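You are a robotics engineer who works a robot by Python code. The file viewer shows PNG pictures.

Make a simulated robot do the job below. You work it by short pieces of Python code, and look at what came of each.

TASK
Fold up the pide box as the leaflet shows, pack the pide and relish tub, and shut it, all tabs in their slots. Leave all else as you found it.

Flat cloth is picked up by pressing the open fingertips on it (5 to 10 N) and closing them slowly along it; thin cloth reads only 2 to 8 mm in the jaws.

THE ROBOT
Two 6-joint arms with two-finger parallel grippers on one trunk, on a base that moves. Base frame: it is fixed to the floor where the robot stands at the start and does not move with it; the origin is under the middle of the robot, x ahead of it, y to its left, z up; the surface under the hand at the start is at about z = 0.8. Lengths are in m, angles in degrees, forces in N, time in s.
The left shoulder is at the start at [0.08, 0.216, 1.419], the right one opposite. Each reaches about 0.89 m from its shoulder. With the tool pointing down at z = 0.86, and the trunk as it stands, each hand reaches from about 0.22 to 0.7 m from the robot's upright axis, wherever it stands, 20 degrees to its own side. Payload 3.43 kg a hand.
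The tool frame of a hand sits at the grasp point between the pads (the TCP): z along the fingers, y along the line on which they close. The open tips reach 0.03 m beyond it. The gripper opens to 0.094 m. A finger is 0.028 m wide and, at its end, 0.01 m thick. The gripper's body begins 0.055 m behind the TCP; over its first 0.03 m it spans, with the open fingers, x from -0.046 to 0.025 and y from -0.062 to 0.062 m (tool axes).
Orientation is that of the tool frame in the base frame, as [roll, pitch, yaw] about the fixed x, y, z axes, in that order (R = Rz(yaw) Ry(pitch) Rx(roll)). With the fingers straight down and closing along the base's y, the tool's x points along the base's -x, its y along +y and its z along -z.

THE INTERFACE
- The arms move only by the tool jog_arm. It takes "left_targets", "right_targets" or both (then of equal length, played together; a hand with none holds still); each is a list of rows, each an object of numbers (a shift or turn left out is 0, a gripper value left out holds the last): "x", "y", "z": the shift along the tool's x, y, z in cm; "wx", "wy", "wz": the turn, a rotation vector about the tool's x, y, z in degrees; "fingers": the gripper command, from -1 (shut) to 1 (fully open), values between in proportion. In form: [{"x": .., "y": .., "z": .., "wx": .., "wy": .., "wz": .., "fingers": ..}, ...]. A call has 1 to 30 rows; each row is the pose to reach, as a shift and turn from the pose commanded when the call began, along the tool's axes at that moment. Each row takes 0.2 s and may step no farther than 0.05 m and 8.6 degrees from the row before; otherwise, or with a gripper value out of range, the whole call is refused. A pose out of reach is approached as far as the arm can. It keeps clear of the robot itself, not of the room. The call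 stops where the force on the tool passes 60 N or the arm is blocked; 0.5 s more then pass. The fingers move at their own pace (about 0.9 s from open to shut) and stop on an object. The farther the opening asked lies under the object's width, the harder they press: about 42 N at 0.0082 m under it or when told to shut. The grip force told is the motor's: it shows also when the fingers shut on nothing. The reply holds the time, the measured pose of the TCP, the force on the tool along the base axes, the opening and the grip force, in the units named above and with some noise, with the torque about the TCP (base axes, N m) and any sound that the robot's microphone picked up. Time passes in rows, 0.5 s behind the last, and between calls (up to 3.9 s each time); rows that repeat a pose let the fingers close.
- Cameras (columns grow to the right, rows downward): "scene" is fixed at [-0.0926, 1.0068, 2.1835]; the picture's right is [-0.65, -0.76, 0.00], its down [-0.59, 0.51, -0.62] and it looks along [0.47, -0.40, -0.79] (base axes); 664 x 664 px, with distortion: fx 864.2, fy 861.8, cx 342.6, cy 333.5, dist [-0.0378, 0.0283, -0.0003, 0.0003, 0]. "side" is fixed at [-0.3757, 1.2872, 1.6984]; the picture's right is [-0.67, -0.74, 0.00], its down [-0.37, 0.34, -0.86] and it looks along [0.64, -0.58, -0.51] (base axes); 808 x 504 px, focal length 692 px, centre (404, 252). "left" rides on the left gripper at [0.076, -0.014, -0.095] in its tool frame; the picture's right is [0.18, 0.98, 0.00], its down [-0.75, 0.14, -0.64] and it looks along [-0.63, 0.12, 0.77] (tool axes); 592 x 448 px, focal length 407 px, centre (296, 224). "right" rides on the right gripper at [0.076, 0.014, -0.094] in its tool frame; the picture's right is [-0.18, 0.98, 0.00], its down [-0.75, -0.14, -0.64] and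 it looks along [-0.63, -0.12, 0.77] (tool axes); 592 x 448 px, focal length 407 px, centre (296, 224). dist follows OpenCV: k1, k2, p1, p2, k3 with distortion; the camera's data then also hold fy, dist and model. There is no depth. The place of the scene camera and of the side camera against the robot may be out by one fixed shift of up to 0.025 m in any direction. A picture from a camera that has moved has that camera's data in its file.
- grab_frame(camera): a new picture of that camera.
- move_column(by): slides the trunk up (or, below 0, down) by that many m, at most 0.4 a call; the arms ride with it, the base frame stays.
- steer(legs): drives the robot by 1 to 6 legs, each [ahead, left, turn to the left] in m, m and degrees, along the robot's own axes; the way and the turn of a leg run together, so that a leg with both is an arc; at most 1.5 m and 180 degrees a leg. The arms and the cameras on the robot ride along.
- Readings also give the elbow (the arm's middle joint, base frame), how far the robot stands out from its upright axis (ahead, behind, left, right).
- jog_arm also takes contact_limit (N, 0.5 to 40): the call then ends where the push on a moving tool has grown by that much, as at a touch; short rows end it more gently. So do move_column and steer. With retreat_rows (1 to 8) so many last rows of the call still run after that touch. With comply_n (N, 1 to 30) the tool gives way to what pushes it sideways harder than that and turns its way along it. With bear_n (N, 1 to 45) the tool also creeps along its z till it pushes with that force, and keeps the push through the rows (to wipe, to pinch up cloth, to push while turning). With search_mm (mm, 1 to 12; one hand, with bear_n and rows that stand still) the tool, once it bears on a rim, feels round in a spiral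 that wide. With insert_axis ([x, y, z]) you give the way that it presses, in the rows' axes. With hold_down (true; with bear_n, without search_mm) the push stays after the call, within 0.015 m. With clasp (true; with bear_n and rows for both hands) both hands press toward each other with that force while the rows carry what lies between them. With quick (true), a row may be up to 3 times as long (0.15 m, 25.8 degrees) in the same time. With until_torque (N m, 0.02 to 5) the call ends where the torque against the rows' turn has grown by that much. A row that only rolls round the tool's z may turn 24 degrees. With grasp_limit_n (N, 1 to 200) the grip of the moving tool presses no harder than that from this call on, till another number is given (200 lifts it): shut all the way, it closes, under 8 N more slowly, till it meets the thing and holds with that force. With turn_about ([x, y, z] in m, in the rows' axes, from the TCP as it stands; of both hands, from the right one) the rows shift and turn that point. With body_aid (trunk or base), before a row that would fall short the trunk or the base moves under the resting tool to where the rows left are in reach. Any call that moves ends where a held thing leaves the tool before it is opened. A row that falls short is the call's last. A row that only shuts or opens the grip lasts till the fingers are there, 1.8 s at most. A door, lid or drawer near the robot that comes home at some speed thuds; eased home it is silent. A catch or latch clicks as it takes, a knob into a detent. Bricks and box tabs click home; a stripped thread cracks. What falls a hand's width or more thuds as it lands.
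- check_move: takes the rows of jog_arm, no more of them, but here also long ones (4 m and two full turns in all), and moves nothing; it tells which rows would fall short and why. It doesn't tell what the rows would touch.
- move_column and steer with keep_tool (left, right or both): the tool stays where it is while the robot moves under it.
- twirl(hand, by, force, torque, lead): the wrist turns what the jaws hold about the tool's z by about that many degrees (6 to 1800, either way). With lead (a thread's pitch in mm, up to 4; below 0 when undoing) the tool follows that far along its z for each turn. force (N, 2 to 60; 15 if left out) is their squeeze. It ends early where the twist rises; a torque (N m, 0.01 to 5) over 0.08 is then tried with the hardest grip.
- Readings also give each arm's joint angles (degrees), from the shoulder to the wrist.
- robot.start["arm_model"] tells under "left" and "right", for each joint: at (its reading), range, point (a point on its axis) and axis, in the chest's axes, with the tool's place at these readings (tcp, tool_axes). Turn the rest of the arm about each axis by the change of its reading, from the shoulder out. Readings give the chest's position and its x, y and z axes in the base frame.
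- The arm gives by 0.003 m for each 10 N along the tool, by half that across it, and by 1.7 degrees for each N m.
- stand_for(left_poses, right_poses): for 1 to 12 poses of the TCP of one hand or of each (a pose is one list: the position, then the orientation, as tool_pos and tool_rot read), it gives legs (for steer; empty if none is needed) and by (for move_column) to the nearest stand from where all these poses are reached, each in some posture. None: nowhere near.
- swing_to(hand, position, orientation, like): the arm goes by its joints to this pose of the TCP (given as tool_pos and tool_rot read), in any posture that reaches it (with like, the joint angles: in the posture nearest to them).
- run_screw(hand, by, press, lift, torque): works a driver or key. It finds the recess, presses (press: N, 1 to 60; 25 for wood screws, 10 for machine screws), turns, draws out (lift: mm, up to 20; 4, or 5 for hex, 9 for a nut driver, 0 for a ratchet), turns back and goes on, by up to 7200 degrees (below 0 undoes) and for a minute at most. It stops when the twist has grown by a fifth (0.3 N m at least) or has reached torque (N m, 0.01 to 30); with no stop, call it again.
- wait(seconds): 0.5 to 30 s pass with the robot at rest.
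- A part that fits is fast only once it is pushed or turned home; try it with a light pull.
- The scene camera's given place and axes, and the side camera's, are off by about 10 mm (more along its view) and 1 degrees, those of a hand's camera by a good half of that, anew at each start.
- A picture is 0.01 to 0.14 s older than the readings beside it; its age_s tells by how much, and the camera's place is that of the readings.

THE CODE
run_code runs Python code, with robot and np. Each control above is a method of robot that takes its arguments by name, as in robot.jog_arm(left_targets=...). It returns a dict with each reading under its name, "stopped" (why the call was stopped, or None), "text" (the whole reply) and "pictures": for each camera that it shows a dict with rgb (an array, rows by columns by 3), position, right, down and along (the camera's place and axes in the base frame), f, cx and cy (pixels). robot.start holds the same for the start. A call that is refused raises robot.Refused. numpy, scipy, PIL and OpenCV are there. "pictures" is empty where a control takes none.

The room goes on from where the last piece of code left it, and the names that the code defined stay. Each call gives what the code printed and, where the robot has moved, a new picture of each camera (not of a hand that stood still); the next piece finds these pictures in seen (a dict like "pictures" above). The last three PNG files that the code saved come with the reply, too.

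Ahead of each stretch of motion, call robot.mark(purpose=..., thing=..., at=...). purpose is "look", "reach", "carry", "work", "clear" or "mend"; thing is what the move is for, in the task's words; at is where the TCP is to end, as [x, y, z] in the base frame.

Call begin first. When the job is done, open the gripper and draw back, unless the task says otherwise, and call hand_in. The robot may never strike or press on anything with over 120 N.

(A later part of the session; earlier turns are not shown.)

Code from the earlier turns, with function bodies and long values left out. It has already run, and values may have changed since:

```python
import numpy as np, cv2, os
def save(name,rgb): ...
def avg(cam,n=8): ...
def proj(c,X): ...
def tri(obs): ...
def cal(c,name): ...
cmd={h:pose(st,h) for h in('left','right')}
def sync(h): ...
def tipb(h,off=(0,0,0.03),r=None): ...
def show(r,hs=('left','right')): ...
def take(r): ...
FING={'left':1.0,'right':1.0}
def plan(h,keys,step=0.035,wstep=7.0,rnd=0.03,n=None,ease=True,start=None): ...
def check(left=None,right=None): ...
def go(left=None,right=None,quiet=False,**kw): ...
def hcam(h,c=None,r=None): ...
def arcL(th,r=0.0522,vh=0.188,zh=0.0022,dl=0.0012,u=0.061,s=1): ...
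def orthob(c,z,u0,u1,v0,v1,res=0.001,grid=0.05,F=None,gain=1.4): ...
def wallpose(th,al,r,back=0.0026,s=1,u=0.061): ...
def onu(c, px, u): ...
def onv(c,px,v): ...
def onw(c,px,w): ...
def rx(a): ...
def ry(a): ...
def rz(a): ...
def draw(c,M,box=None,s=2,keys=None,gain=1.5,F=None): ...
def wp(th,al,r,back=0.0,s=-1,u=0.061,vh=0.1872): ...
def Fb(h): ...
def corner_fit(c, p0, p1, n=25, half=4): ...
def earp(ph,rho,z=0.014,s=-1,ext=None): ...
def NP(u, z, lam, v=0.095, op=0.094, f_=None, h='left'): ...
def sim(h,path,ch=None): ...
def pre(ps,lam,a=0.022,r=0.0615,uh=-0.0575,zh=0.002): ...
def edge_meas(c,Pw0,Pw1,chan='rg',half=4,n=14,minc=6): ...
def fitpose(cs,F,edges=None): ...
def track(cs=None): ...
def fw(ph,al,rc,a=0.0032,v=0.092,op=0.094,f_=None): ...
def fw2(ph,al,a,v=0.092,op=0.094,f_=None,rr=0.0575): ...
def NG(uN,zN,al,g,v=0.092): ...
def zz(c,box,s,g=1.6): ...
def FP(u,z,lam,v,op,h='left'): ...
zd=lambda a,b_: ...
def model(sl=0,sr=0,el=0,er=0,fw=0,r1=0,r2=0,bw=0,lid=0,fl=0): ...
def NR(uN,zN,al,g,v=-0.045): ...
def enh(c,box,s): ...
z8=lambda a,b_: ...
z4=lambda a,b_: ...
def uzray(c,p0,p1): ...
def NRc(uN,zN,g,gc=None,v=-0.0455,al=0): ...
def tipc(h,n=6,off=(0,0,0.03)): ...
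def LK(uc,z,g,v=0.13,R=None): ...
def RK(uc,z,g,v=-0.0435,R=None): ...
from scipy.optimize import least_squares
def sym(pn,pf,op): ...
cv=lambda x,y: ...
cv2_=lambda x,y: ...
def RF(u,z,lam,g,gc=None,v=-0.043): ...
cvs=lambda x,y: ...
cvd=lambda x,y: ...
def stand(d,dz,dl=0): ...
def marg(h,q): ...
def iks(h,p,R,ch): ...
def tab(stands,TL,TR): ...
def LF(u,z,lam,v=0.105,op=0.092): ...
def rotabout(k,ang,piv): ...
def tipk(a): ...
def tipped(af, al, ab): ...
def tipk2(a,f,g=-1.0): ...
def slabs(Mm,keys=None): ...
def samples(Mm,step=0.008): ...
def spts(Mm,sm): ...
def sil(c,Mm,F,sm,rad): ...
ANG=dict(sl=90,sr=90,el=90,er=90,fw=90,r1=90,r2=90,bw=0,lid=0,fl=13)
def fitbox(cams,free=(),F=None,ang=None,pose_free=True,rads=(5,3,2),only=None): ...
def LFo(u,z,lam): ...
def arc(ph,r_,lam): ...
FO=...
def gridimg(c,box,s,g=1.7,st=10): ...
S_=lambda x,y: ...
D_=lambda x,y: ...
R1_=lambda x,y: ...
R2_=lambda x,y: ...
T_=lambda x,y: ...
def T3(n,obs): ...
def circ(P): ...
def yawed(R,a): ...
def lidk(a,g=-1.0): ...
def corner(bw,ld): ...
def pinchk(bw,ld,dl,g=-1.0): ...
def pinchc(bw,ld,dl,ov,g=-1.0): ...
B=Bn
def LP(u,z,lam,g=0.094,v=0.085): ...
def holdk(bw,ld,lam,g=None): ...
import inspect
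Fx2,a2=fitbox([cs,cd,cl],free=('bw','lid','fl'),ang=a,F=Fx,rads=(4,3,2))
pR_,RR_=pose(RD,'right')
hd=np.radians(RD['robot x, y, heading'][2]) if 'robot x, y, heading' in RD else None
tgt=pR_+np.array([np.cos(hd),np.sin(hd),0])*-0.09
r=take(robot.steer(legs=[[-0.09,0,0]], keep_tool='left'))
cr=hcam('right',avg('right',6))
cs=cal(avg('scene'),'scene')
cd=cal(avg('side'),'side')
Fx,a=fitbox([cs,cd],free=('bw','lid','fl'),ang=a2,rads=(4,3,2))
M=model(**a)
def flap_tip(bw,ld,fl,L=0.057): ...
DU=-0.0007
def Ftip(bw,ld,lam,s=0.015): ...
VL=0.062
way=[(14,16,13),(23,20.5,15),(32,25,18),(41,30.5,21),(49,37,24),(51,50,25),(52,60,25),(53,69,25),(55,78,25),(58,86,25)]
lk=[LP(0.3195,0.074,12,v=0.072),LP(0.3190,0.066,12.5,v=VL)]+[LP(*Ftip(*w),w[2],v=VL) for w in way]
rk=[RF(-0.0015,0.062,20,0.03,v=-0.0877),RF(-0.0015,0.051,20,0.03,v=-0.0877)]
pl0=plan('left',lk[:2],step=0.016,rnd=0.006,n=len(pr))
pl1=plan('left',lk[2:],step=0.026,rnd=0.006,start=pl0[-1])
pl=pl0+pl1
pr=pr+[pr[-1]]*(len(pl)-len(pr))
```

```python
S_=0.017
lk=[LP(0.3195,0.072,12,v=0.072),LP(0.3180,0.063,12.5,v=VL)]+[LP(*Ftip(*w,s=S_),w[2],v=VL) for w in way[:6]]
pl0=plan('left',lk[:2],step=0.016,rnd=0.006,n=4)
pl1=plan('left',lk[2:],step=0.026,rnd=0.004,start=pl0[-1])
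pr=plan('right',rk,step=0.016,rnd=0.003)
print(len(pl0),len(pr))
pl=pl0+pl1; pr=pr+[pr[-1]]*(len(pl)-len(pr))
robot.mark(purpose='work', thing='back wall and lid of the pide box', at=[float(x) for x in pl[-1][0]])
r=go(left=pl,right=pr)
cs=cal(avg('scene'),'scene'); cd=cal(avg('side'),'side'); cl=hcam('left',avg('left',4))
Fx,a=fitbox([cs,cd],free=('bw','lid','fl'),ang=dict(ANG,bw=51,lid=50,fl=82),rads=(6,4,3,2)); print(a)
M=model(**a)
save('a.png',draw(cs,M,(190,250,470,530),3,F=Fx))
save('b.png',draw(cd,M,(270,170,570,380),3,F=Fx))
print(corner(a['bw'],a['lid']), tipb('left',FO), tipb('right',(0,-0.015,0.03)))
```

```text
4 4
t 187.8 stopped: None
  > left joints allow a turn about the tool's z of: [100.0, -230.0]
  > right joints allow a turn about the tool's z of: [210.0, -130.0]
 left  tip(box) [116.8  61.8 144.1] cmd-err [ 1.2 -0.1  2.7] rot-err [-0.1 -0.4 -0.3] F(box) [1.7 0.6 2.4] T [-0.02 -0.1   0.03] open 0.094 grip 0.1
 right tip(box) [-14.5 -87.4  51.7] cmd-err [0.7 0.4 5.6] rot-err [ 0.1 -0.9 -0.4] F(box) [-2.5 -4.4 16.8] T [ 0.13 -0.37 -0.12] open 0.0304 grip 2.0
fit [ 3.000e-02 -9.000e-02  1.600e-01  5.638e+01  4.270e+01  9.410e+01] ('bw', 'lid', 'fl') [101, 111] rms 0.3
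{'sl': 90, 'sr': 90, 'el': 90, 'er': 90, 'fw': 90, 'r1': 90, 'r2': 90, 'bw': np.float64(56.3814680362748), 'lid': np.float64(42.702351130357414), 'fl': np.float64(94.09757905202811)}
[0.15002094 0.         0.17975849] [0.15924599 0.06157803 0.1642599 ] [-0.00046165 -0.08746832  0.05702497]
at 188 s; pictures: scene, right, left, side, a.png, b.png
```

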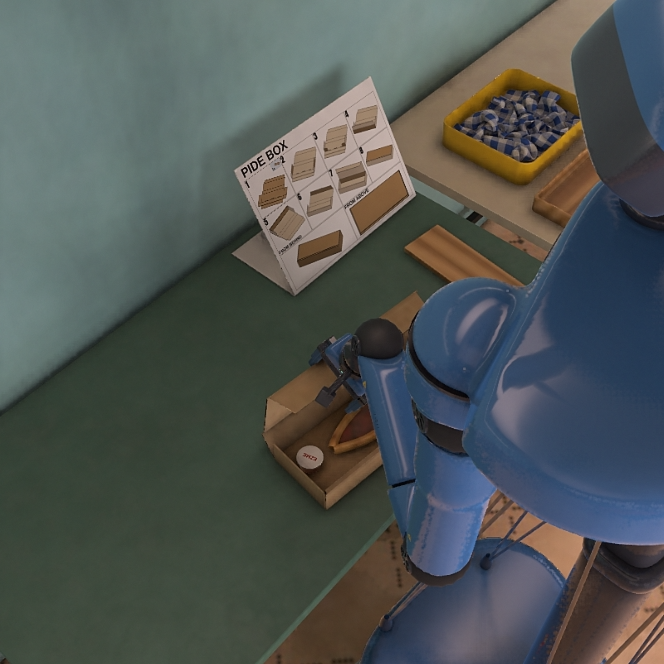

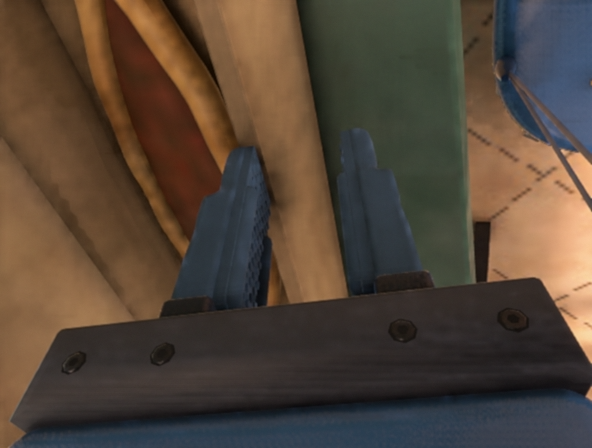

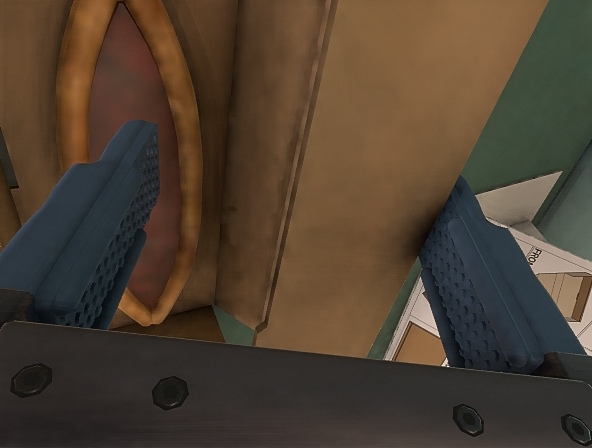

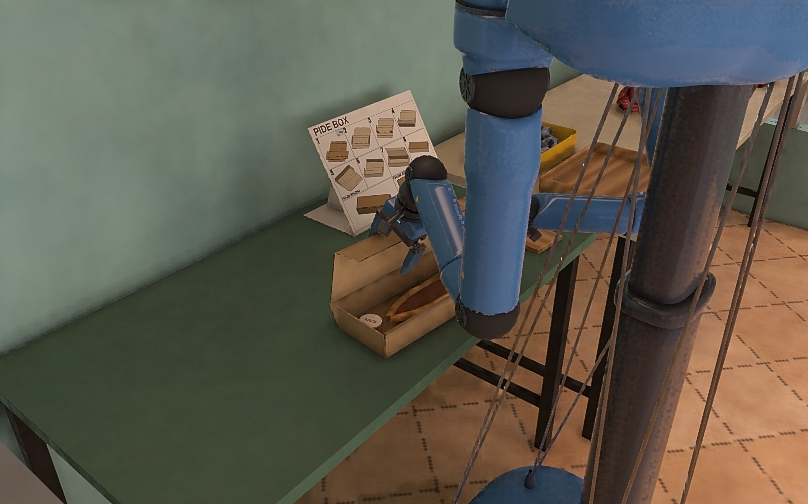

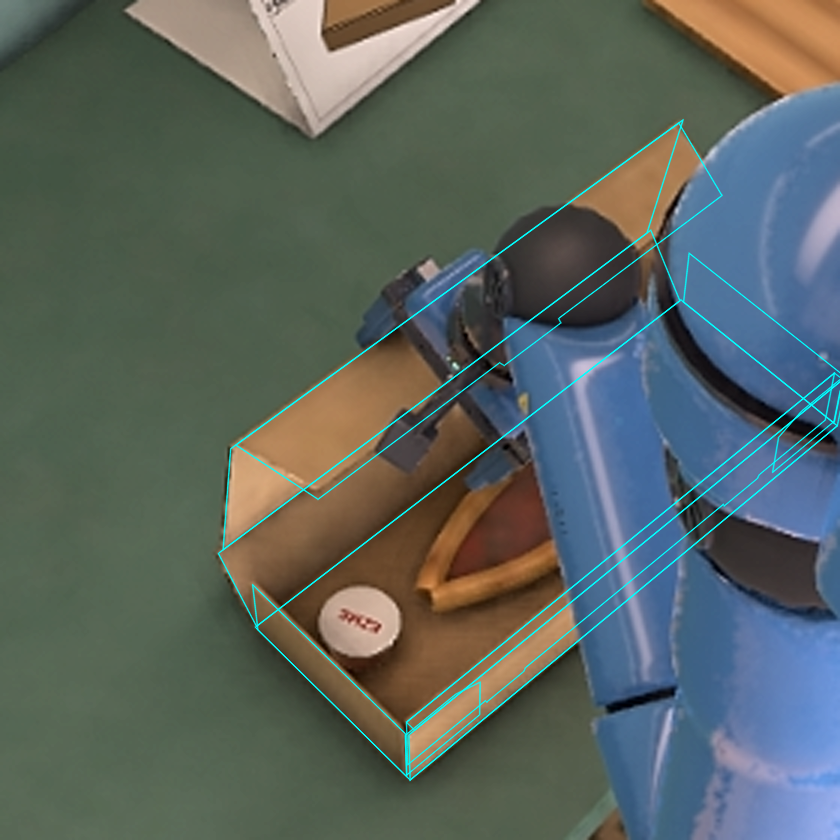

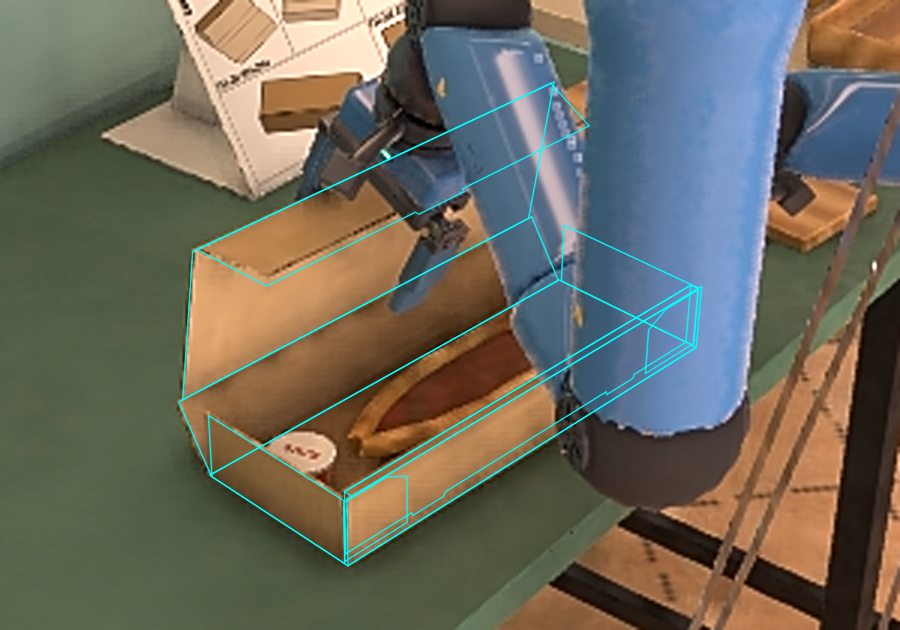

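```python
OFF=np.array([-0.001,-0.0027])
way2=[(55.5,52,25),(55,61,25),(55,70,25),(56,79,25),(59,88,25)]
lk=[LP(*(Ftip(*w,s=0.018)+OFF),w[2],v=VL) for w in way2]
pl=plan('left',lk,step=0.022,rnd=0.004)
for p_ in pl: print(np.round(B.b(p_[0]+p_[1]@FO),4))
_=check(left=pl)
robot.mark(purpose='work', thing='lid of the pide box', at=[float(x) for x in pl[-1][0]])
r=go(left=pl)
cs=cal(avg('scene'),'scene'); cd=cal(avg('side'),'side'); cl=hcam('left',avg('left',4)); cr=hcam('right',avg('right',4))
Fx,a=fitbox([cs,cd],free=('bw','lid','fl'),ang=dict(ANG,bw=61,lid=85,fl=86),rads=(6,4,3,2)); print(a)
M=model(**a)
save('a.png',draw(cs,M,(230,290,430,520),4,F=Fx))
save('b.png',draw(cd,M,(300,200,540,380),4,F=Fx))
save('c.png',draw(cl,M,None,1.5,F=Fx,keys=('rim','flap','lid')))
print(corner(a['bw'],a['lid']), tipb('left',FO), tipb('right',(0,-0.015,0.03)))
```

```text
[0.1479 0.062  0.1586]
[0.1283 0.062  0.1519]
[0.1099 0.062  0.1423]
[0.0929 0.062  0.1304]
[0.0775 0.062  0.1165]
[0.0722 0.062  0.1115]
every row is in reach
t 189.3 stopped: None
  > left joints allow a turn about the tool's z of: [110.0, -220.0]
 left  tip(box) [29.9 62.1 93.8] cmd-err [0.2 0.1 2. ] rot-err [ 0.1 -0.3 -0.1] F(box) [0.6 1.5 3.3] T [-0.02 -0.13  0.09] open 0.094 grip 0.1
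 right tip(box) [-14.6 -87.3  51.7] cmd-err [0.6 0.5 5.6] rot-err [ 0.1 -0.9 -0.4] F(box) [-0.7 -5.  16.3] T [ 0.07 -0.36 -0.12] open 0.0307 grip 2.7
fit [-2.6000e-01  4.0000e-02  7.0000e-02  6.7340e+01  1.1141e+02  8.6000e+01] ('bw', 'lid', 'fl') [137, 118] rms 0.23
{'sl': 90, 'sr': 90, 'el': 90, 'er': 90, 'fw': 90, 'r1': 90, 'r2': 90, 'bw': np.float64(67.34391429042361), 'lid': np.float64(111.41016570822035), 'fl': np.float64(86.0)}
[0.02917203 0.         0.05719918] [0.07234265 0.06201569 0.11386335] [-0.00055667 -0.08736358  0.05702497]
at 189 s; pictures: scene, left, side, a.png, b.png, c.png
```

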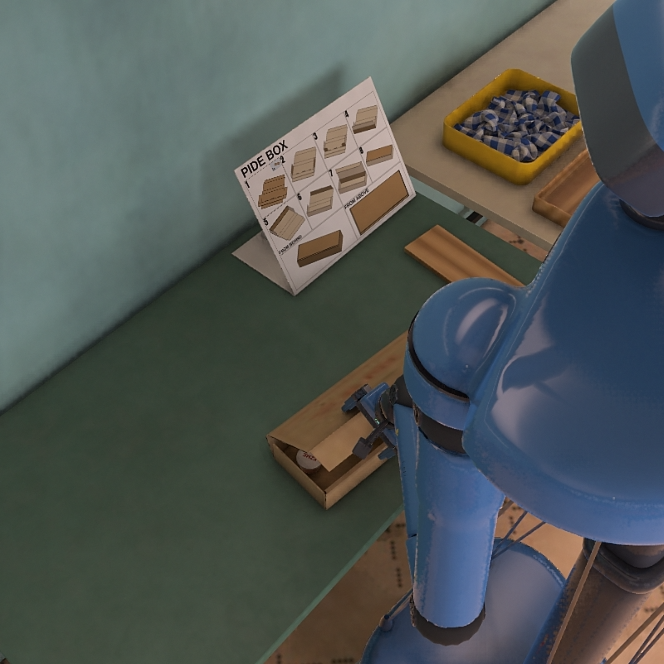

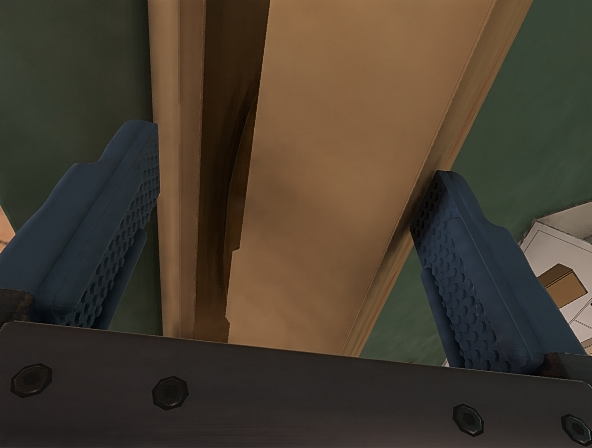

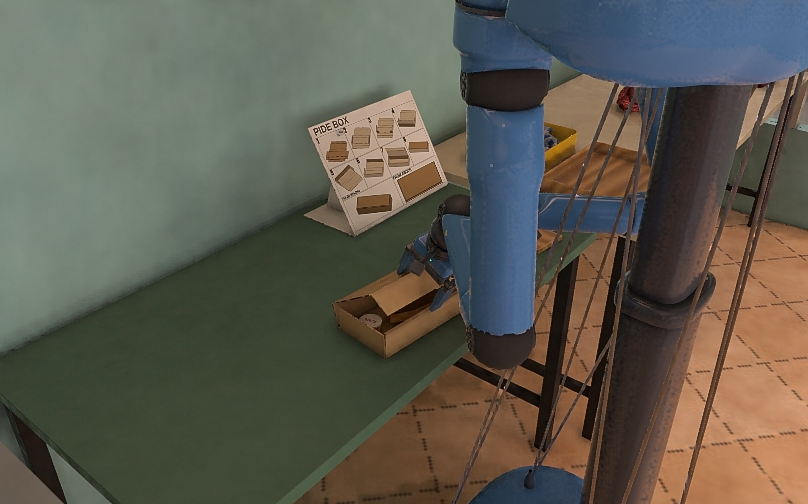

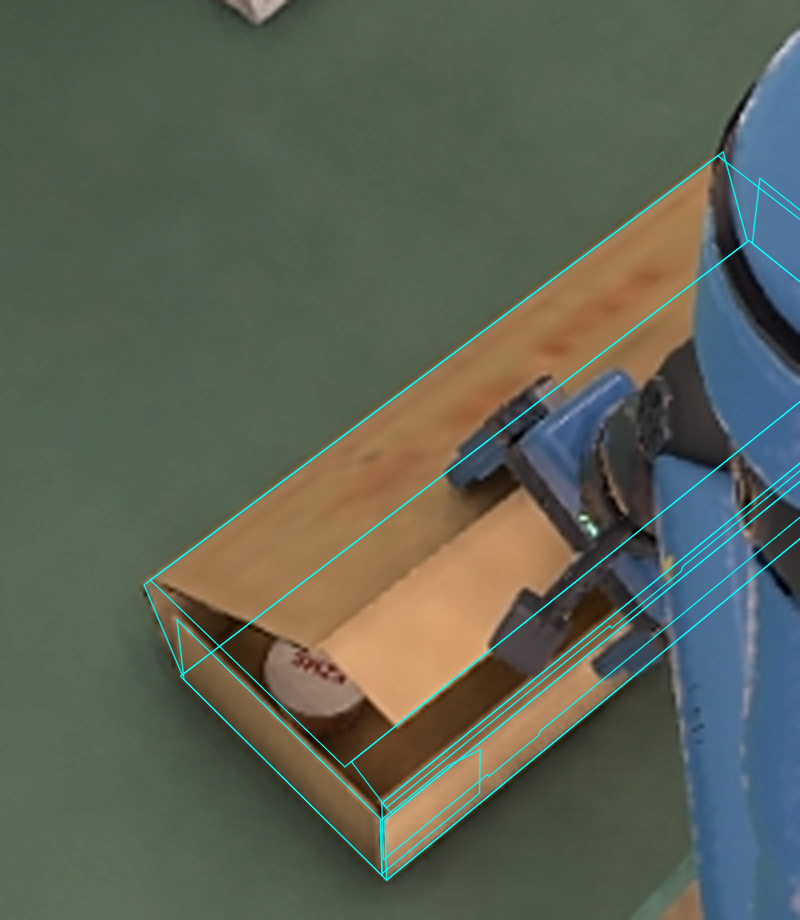

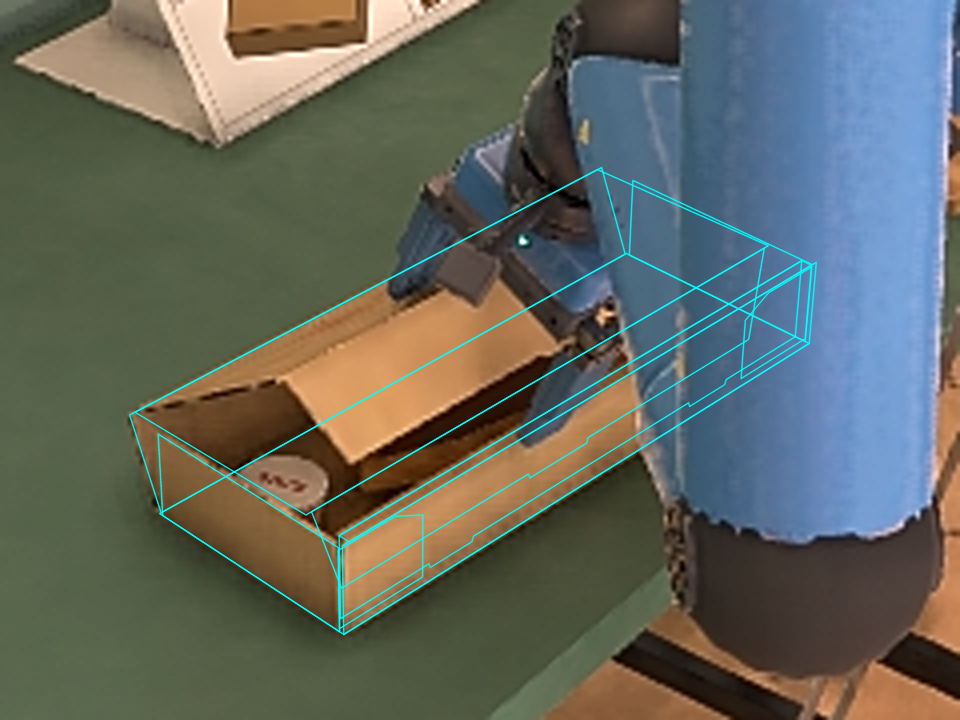

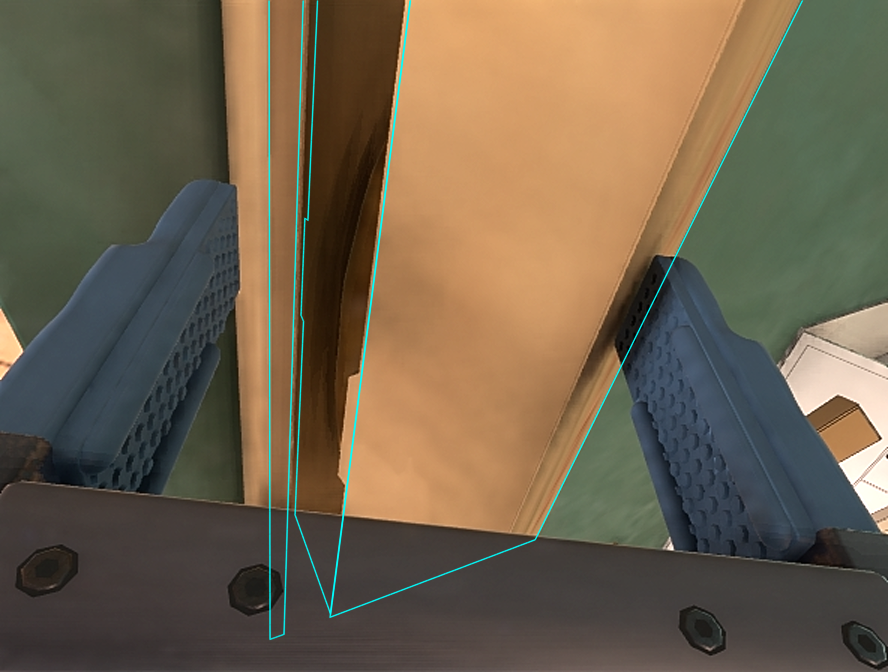

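```python
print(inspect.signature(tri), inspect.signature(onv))
def px(p,o,s): return ((p[0]+.5)/s-.5+o[0],(p[1]+.5)/s-.5+o[1])
obs={'corner':(px((328,652),(230,290),4),px((283,380),(300,200),4),0.179),'ftip':(px((398,725),(230,290),4),px((349,463),(300,200),4),0.164)}
def res(x):
    M=model(**dict(ANG,bw=x[0],lid=x[1],fl=x[2])); r=[]
    for k,P in (('corner',M['flap'][0]),('ftip',M['flap'][1])):
        Pw=Fx.w(P[None]); r+=list(proj(cs,Pw)[0]-obs[k][0])+list(proj(cd,Pw)[0]-obs[k][1])
    r.append((x[0]-67.3)*0.5)
    return r
s=least_squares(res,[67,78,86]); print(s.x,np.round(s.fun,2))
a=dict(ANG,bw=s.x[0],lid=s.x[1],fl=s.x[2]); M=model(**a)
print(corner(a['bw'],a['lid']),flap_tip(*s.x),tipb('left',FO))
save('b.png',draw(cd,M,(300,200,540,380),4,F=Fx))
save('c.png',draw(cl,M,None,1.5,F=Fx,keys=('rim','flap','lid')))
save('a.png',draw(cr,M,None,1.5,F=Fx,keys=('rim','flap','lid')))
```

```text
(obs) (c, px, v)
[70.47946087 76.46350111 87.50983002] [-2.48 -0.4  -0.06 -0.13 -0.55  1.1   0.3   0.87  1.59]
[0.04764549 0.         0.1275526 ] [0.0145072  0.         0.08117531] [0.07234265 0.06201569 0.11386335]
at 189 s; pictures: b.png, c.png, a.png
```

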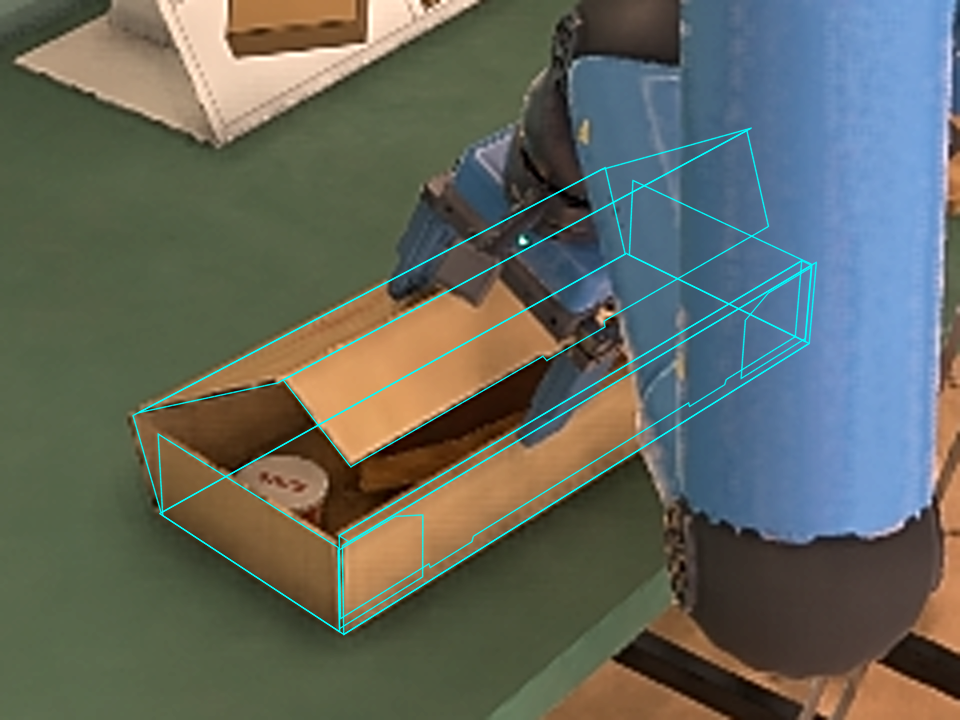

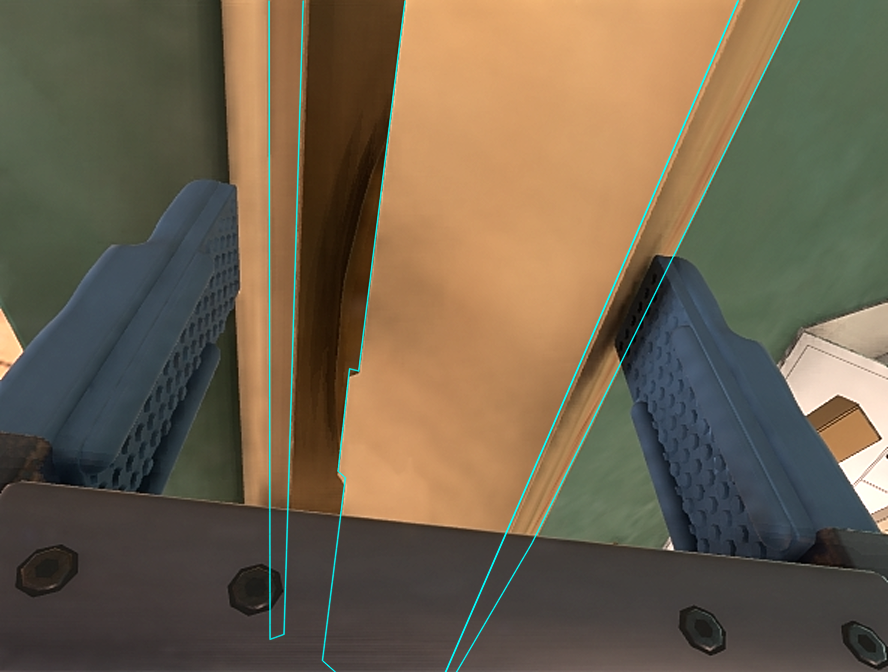

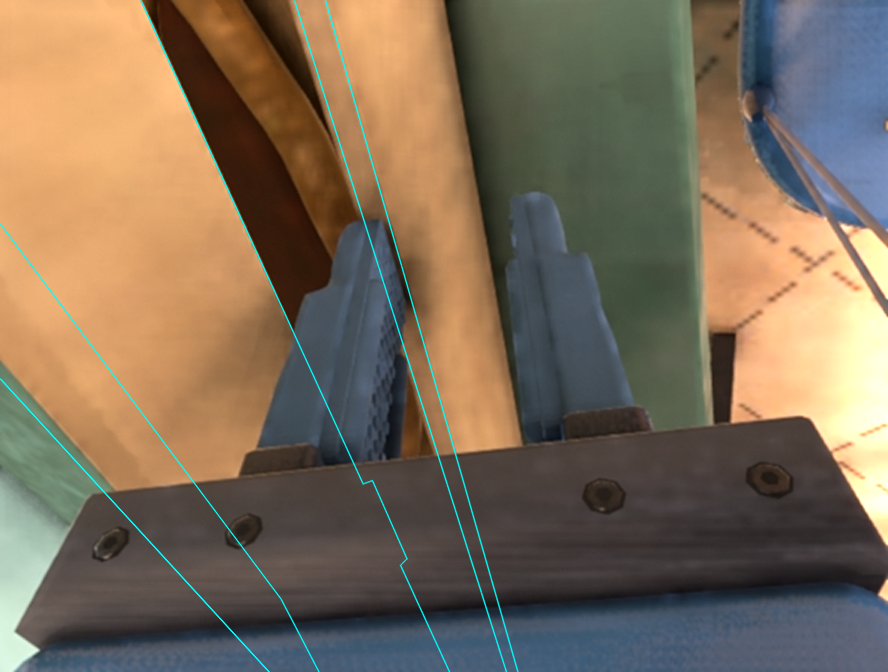

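```python
S_=0.028
OFF=np.array([0.0009,-0.0022])
way3=[(68,84,23,1),(67,90,20,1),(68,94,17,1),(73,94,13,1),(79,93,10,.7),(84,91.5,7,.3)]
lk=[LP(*(Ftip(w[0],w[1],w[2],s=S_)+OFF*w[3]),w[2],v=VL) for w in way3]
pl=plan('left',lk,step=0.009,wstep=4,rnd=0.003)
n=len(pl)
hold=(cmd['right'][0],cmd['right'][1],FING['right'])
k0=n-4
rk=[RF(-0.004,0.068,20,0.03,v=-0.0877),RF(-0.03,0.12,20,0.06,v=-0.105)]
pr=[hold]*k0+plan('right',rk,step=0.03,rnd=0.01,n=n-k0)
print(n,len(pr))
for p_,q_ in zip(pl,pr): print(np.round(B.b(p_[0]+p_[1]@FO),4), np.round(B.b(q_[0]+q_[1]@np.array([0,-(q_[2]+1)*0.0235,0.03])),4),round(q_[2],2))
_=check(left=pl,right=pr)
```

```text
7 7
[0.0709 0.062  0.107 ] [-0.0015 -0.0877  0.051 ] -0.36
[0.0678 0.062  0.0974] [-0.0015 -0.0877  0.051 ] -0.36
[0.0635 0.062  0.0884] [-0.0015 -0.0877  0.051 ] -0.36
[0.0579 0.062  0.0818] [-0.0039 -0.088   0.065 ] -0.35
[0.0508 0.062  0.0754] [-0.0145 -0.0947  0.089 ] -0.1
[0.0436 0.062  0.0694] [-0.026  -0.1023  0.112 ] 0.18
[0.0413 0.062  0.0676] [-0.03  -0.105  0.12 ] 0.28
every row is in reach
at 189 s; pictures: scene, side
```

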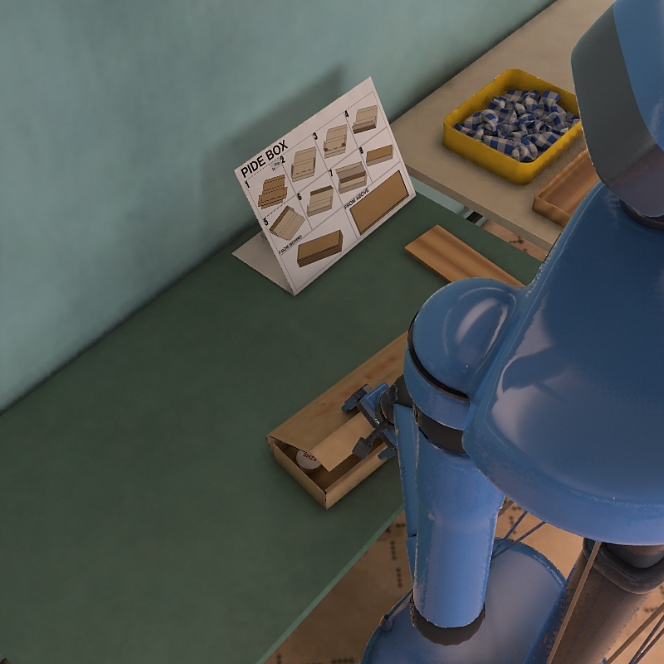

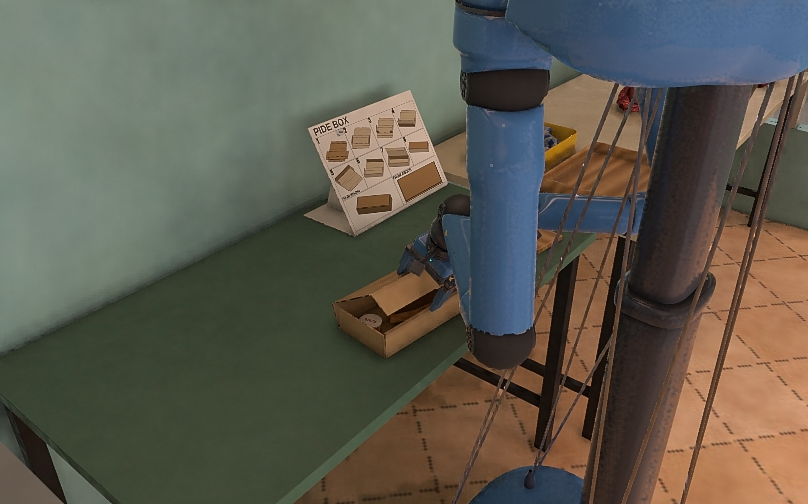

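```python
pl=plan('left',lk,step=0.009,wstep=4,rnd=0.003,n=10); n=len(pl); k0=n-4
pr=[hold]*k0+plan('right',rk,step=0.03,rnd=0.01,n=n-k0)
robot.mark(purpose='work', thing='lid flap into the pide box', at=[float(x) for x in pl[-1][0]])
r=go(left=pl,right=pr)
cs=cal(avg('scene'),'scene'); cd=cal(avg('side'),'side'); cl=hcam('left',avg('left',4)); cr=hcam('right',avg('right',4))
Fx,a=fitbox([cs,cd],free=('bw',),ang=dict(ANG,bw=84,lid=91.5,fl=87.5),rads=(4,3,2)); print(a)
M=model(**a)
save('b.png',draw(cd,M,(300,220,540,380),4,F=Fx,keys=('rim','flap','lid','back','front')))
save('c.png',draw(cl,M,None,1.5,F=Fx,keys=('rim','flap','lid')))
save('a.png',draw(cr,M,None,1.5,F=Fx,keys=('rim','flap','lid')))
print(corner(a['bw'],a['lid']), tipb('left',FO))
```

```text
t 191.8 stopped: None
  > left joints allow a turn about the tool's z of: [110.0, -230.0]
  > right joints allow a turn about the tool's z of: [200.0, -130.0]
 left  tip(box) [-5.2 62.5 62.6] cmd-err [0.2 0.5 0.8] rot-err [-0.1 -0.1 -0.3] F(box) [ 1.2 -0.5  1.8] T [ 0.01 -0.13  0.  ] open 0.094 grip 0.1
 right tip(box) [ -58.2 -104.2  110. ] cmd-err [0.  0.7 0.3] rot-err [0.1 0.  0. ] F(box) [-0.7 -0.6  0.4] T [-0.01  0.    0.03] open 0.0603 grip 0.1
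fit [-0.57 -0.22  0.3  78.78] ('bw',) [131, 124] rms 0.29
{'sl': 90, 'sr': 90, 'el': 90, 'er': 90, 'fw': 90, 'r1': 90, 'r2': 90, 'bw': np.float64(78.776048387103), 'lid': 91.5, 'fl': 87.5}
[0.02023566 0.         0.07994432] [0.04146861 0.06225186 0.06843935]
at 192 s; pictures: scene, right, left, side, b.png, c.png, a.png
```

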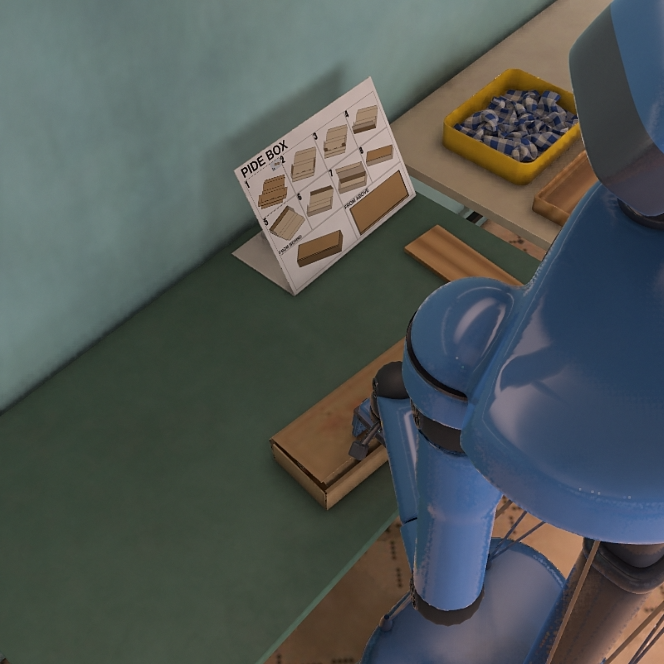

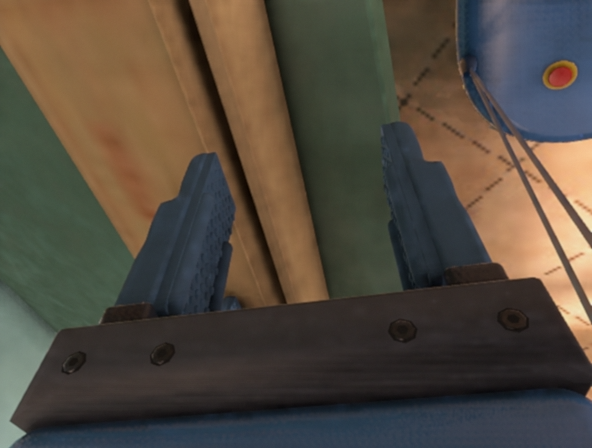

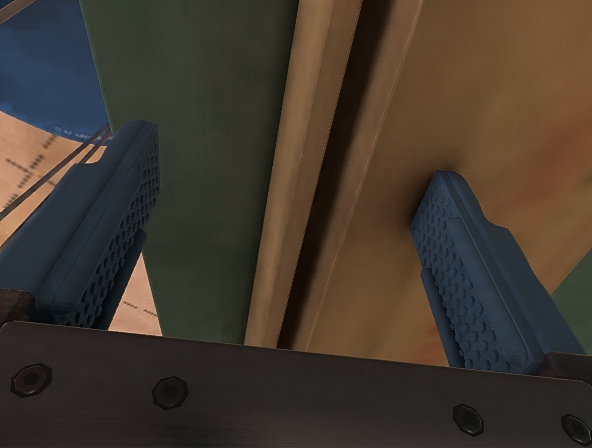

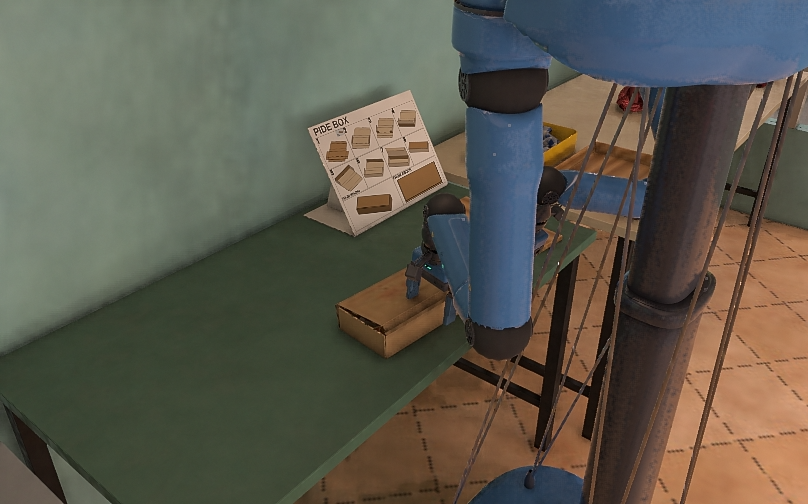

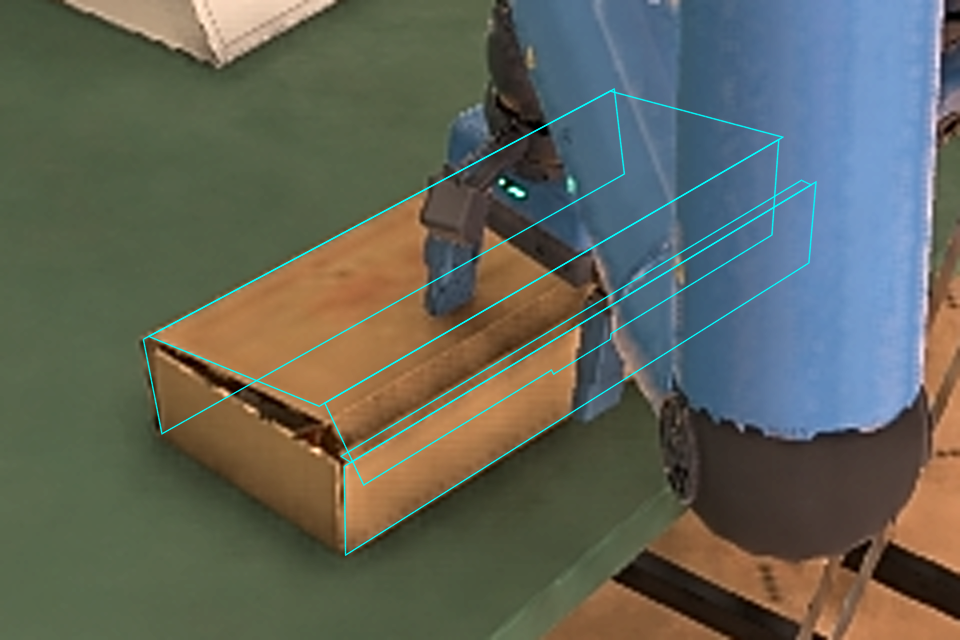

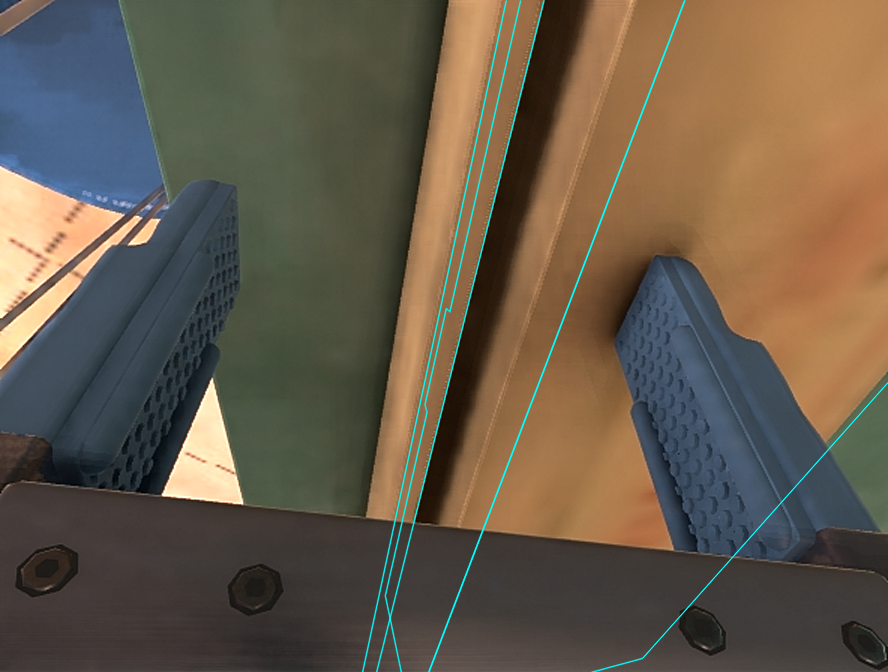

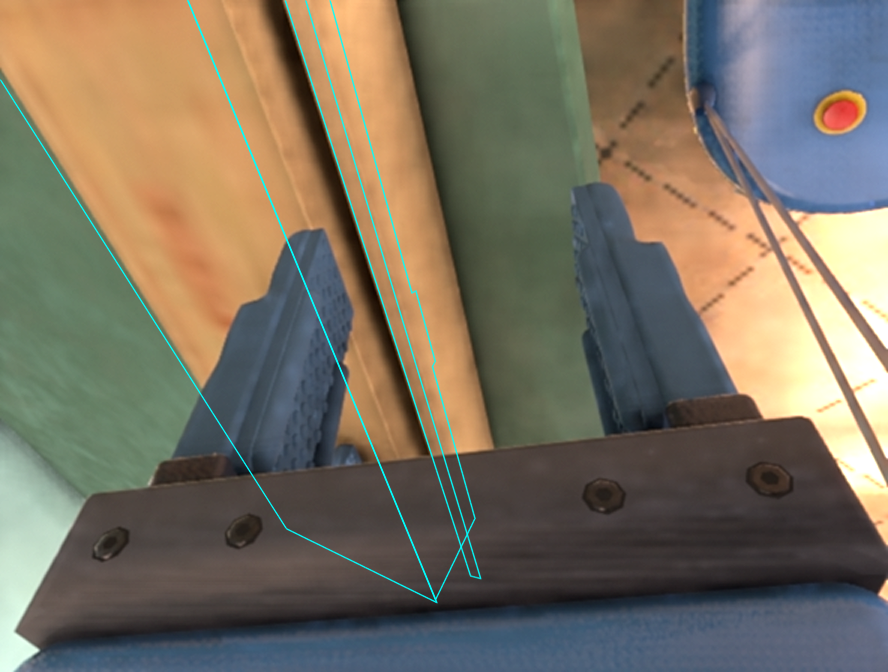

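```python
def linedist(c,P0,P1,pts):
    q=proj(c,Fx.w(np.array([P0,P1]))); d=q[1]-q[0]; d/=np.linalg.norm(d); n_=np.array([-d[1],d[0]])
    return [(np.array(p)-q[0])@n_ for p in pts]
Lp=[px((633,0),(0,0),1.5),px((460,528),(0,0),1.5)]; Rp=[px((222,0),(0,0),1.5),px((395,460),(0,0),1.5)]
Ft=tipb('left',FO)
def res(x):
    c=corner(*x); r=[]
    r+=[0.3*e for e in linedist(cl,c+[0,0.08,0],c+[0,0.0,0],Lp)]
    r+=[0.3*e for e in linedist(cr,c+[0,-0.1,0],c+[0,0.0,0],Rp)]
    r+=list(proj(cd,Fx.w((c+[0,0.179,0])[None]))[0]-px((327,425),(300,220),4))
    th=np.radians(x[0]+x[1]); r.append(((Ft-c)@[np.sin(th),0,-np.cos(th)]-0.0017)*1000)
    return r
s=least_squares(res,[82,93]); print(s.x,np.round(s.fun,2),corner(*s.x),flap_tip(*s.x,87.5),Ft)
a=dict(ANG,bw=s.x[0],lid=s.x[1],fl=87.5); M=model(**a)
save('b.png',draw(cd,M,(300,220,540,380),4,F=Fx,keys=('rim','flap','lid','back','front')))
save('a.png',draw(cs,M,(250,380,410,520),5,F=Fx,keys=('rim','flap','lid','back','front')))
print(Fx.o,B.o,B.b(Fx.o))
```

```text
[80.02947494 95.27996989] [ 0.53 -0.26  0.37  0.63  0.36 -0.42  0.04] [0.01755988 0.         0.06865421] [0.01042521 0.         0.01210249] [0.04146861 0.06225186 0.06843935]
[0.46924725 0.38590974 0.7995    ] [0.46980511 0.38616204 0.7995    ] [-0.00056946 -0.00022491  0.        ]
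at 192 s; pictures: b.png, a.png
```

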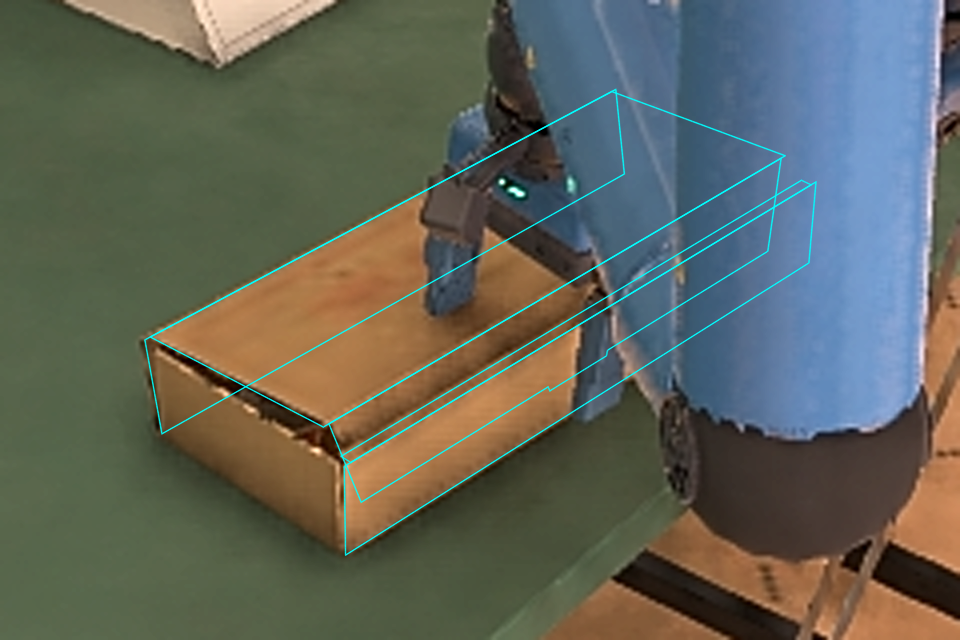

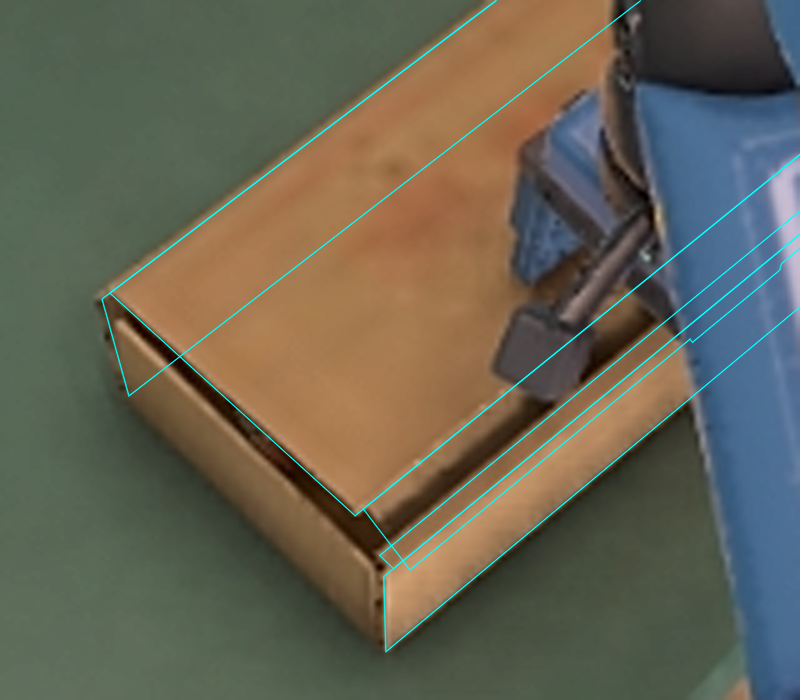

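```python
lk=[LP(0.0365,0.0662,6,v=VL),LP(0.0315,0.0650,5,v=VL)]
pl=plan('left',lk,step=0.004,wstep=4,rnd=0.002)
robot.mark(purpose='work', thing='lid flap against the inner wall', at=[float(x) for x in pl[-1][0]])
r=go(left=pl); print(len(pl))
cs=cal(avg('scene'),'scene'); cd=cal(avg('side'),'side'); cl=hcam('left',avg('left',4)); cr=hcam('right',avg('right',4))
Fx,a=fitbox([cs,cd],free=('bw',),ang=dict(ANG,bw=88,lid=89,fl=87.5),rads=(4,3,2)); print(a)
a=dict(ANG,bw=88.5,lid=89,fl=87.5); M=model(**a)
save('b.png',draw(cd,M,(300,220,540,380),4,F=Fx,keys=('rim','lid','back','front')))
save('c.png',draw(cl,M,None,1.5,F=Fx,keys=('rim','lid')))
save('a.png',draw(cr,M,None,1.5,F=Fx,keys=('rim','lid')))
print(corner(a['bw'],a['lid']), tipb('left',FO))
```

```text
t 192.8 stopped: None
  > left joints allow a turn about the tool's z of: [110.0, -230.0]
 left  tip(box) [-14.5  61.8  61. ] cmd-err [ 0.6 -0.2  0.1] rot-err [ 0.1 -0.5 -0.3] F(box) [0.5 0.5 0.7] T [-0.04 -0.07  0.  ] open 0.094 grip 0.0
 right tip(box) [ -58.  -104.   109.8] cmd-err [0.2 0.9 0.1] rot-err [0.1 0.1 0. ] F(box) [-0.2 -0.5  0.4] T [-0.   -0.01  0.01] open 0.0603 grip 0.0
4
fit [-1.03 -0.22  0.36 81.03] ('bw',) [131, 127] rms 0.26
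{'sl': 90, 'sr': 90, 'el': 90, 'er': 90, 'fw': 90, 'r1': 90, 'r2': 90, 'bw': np.float64(81.02526197904093), 'lid': 89, 'fl': 87.5}
[0.00891006 0.         0.06444705] [0.03233203 0.0615507  0.0655429 ]
at 193 s; pictures: scene, left, side, b.png, c.png, a.png
```

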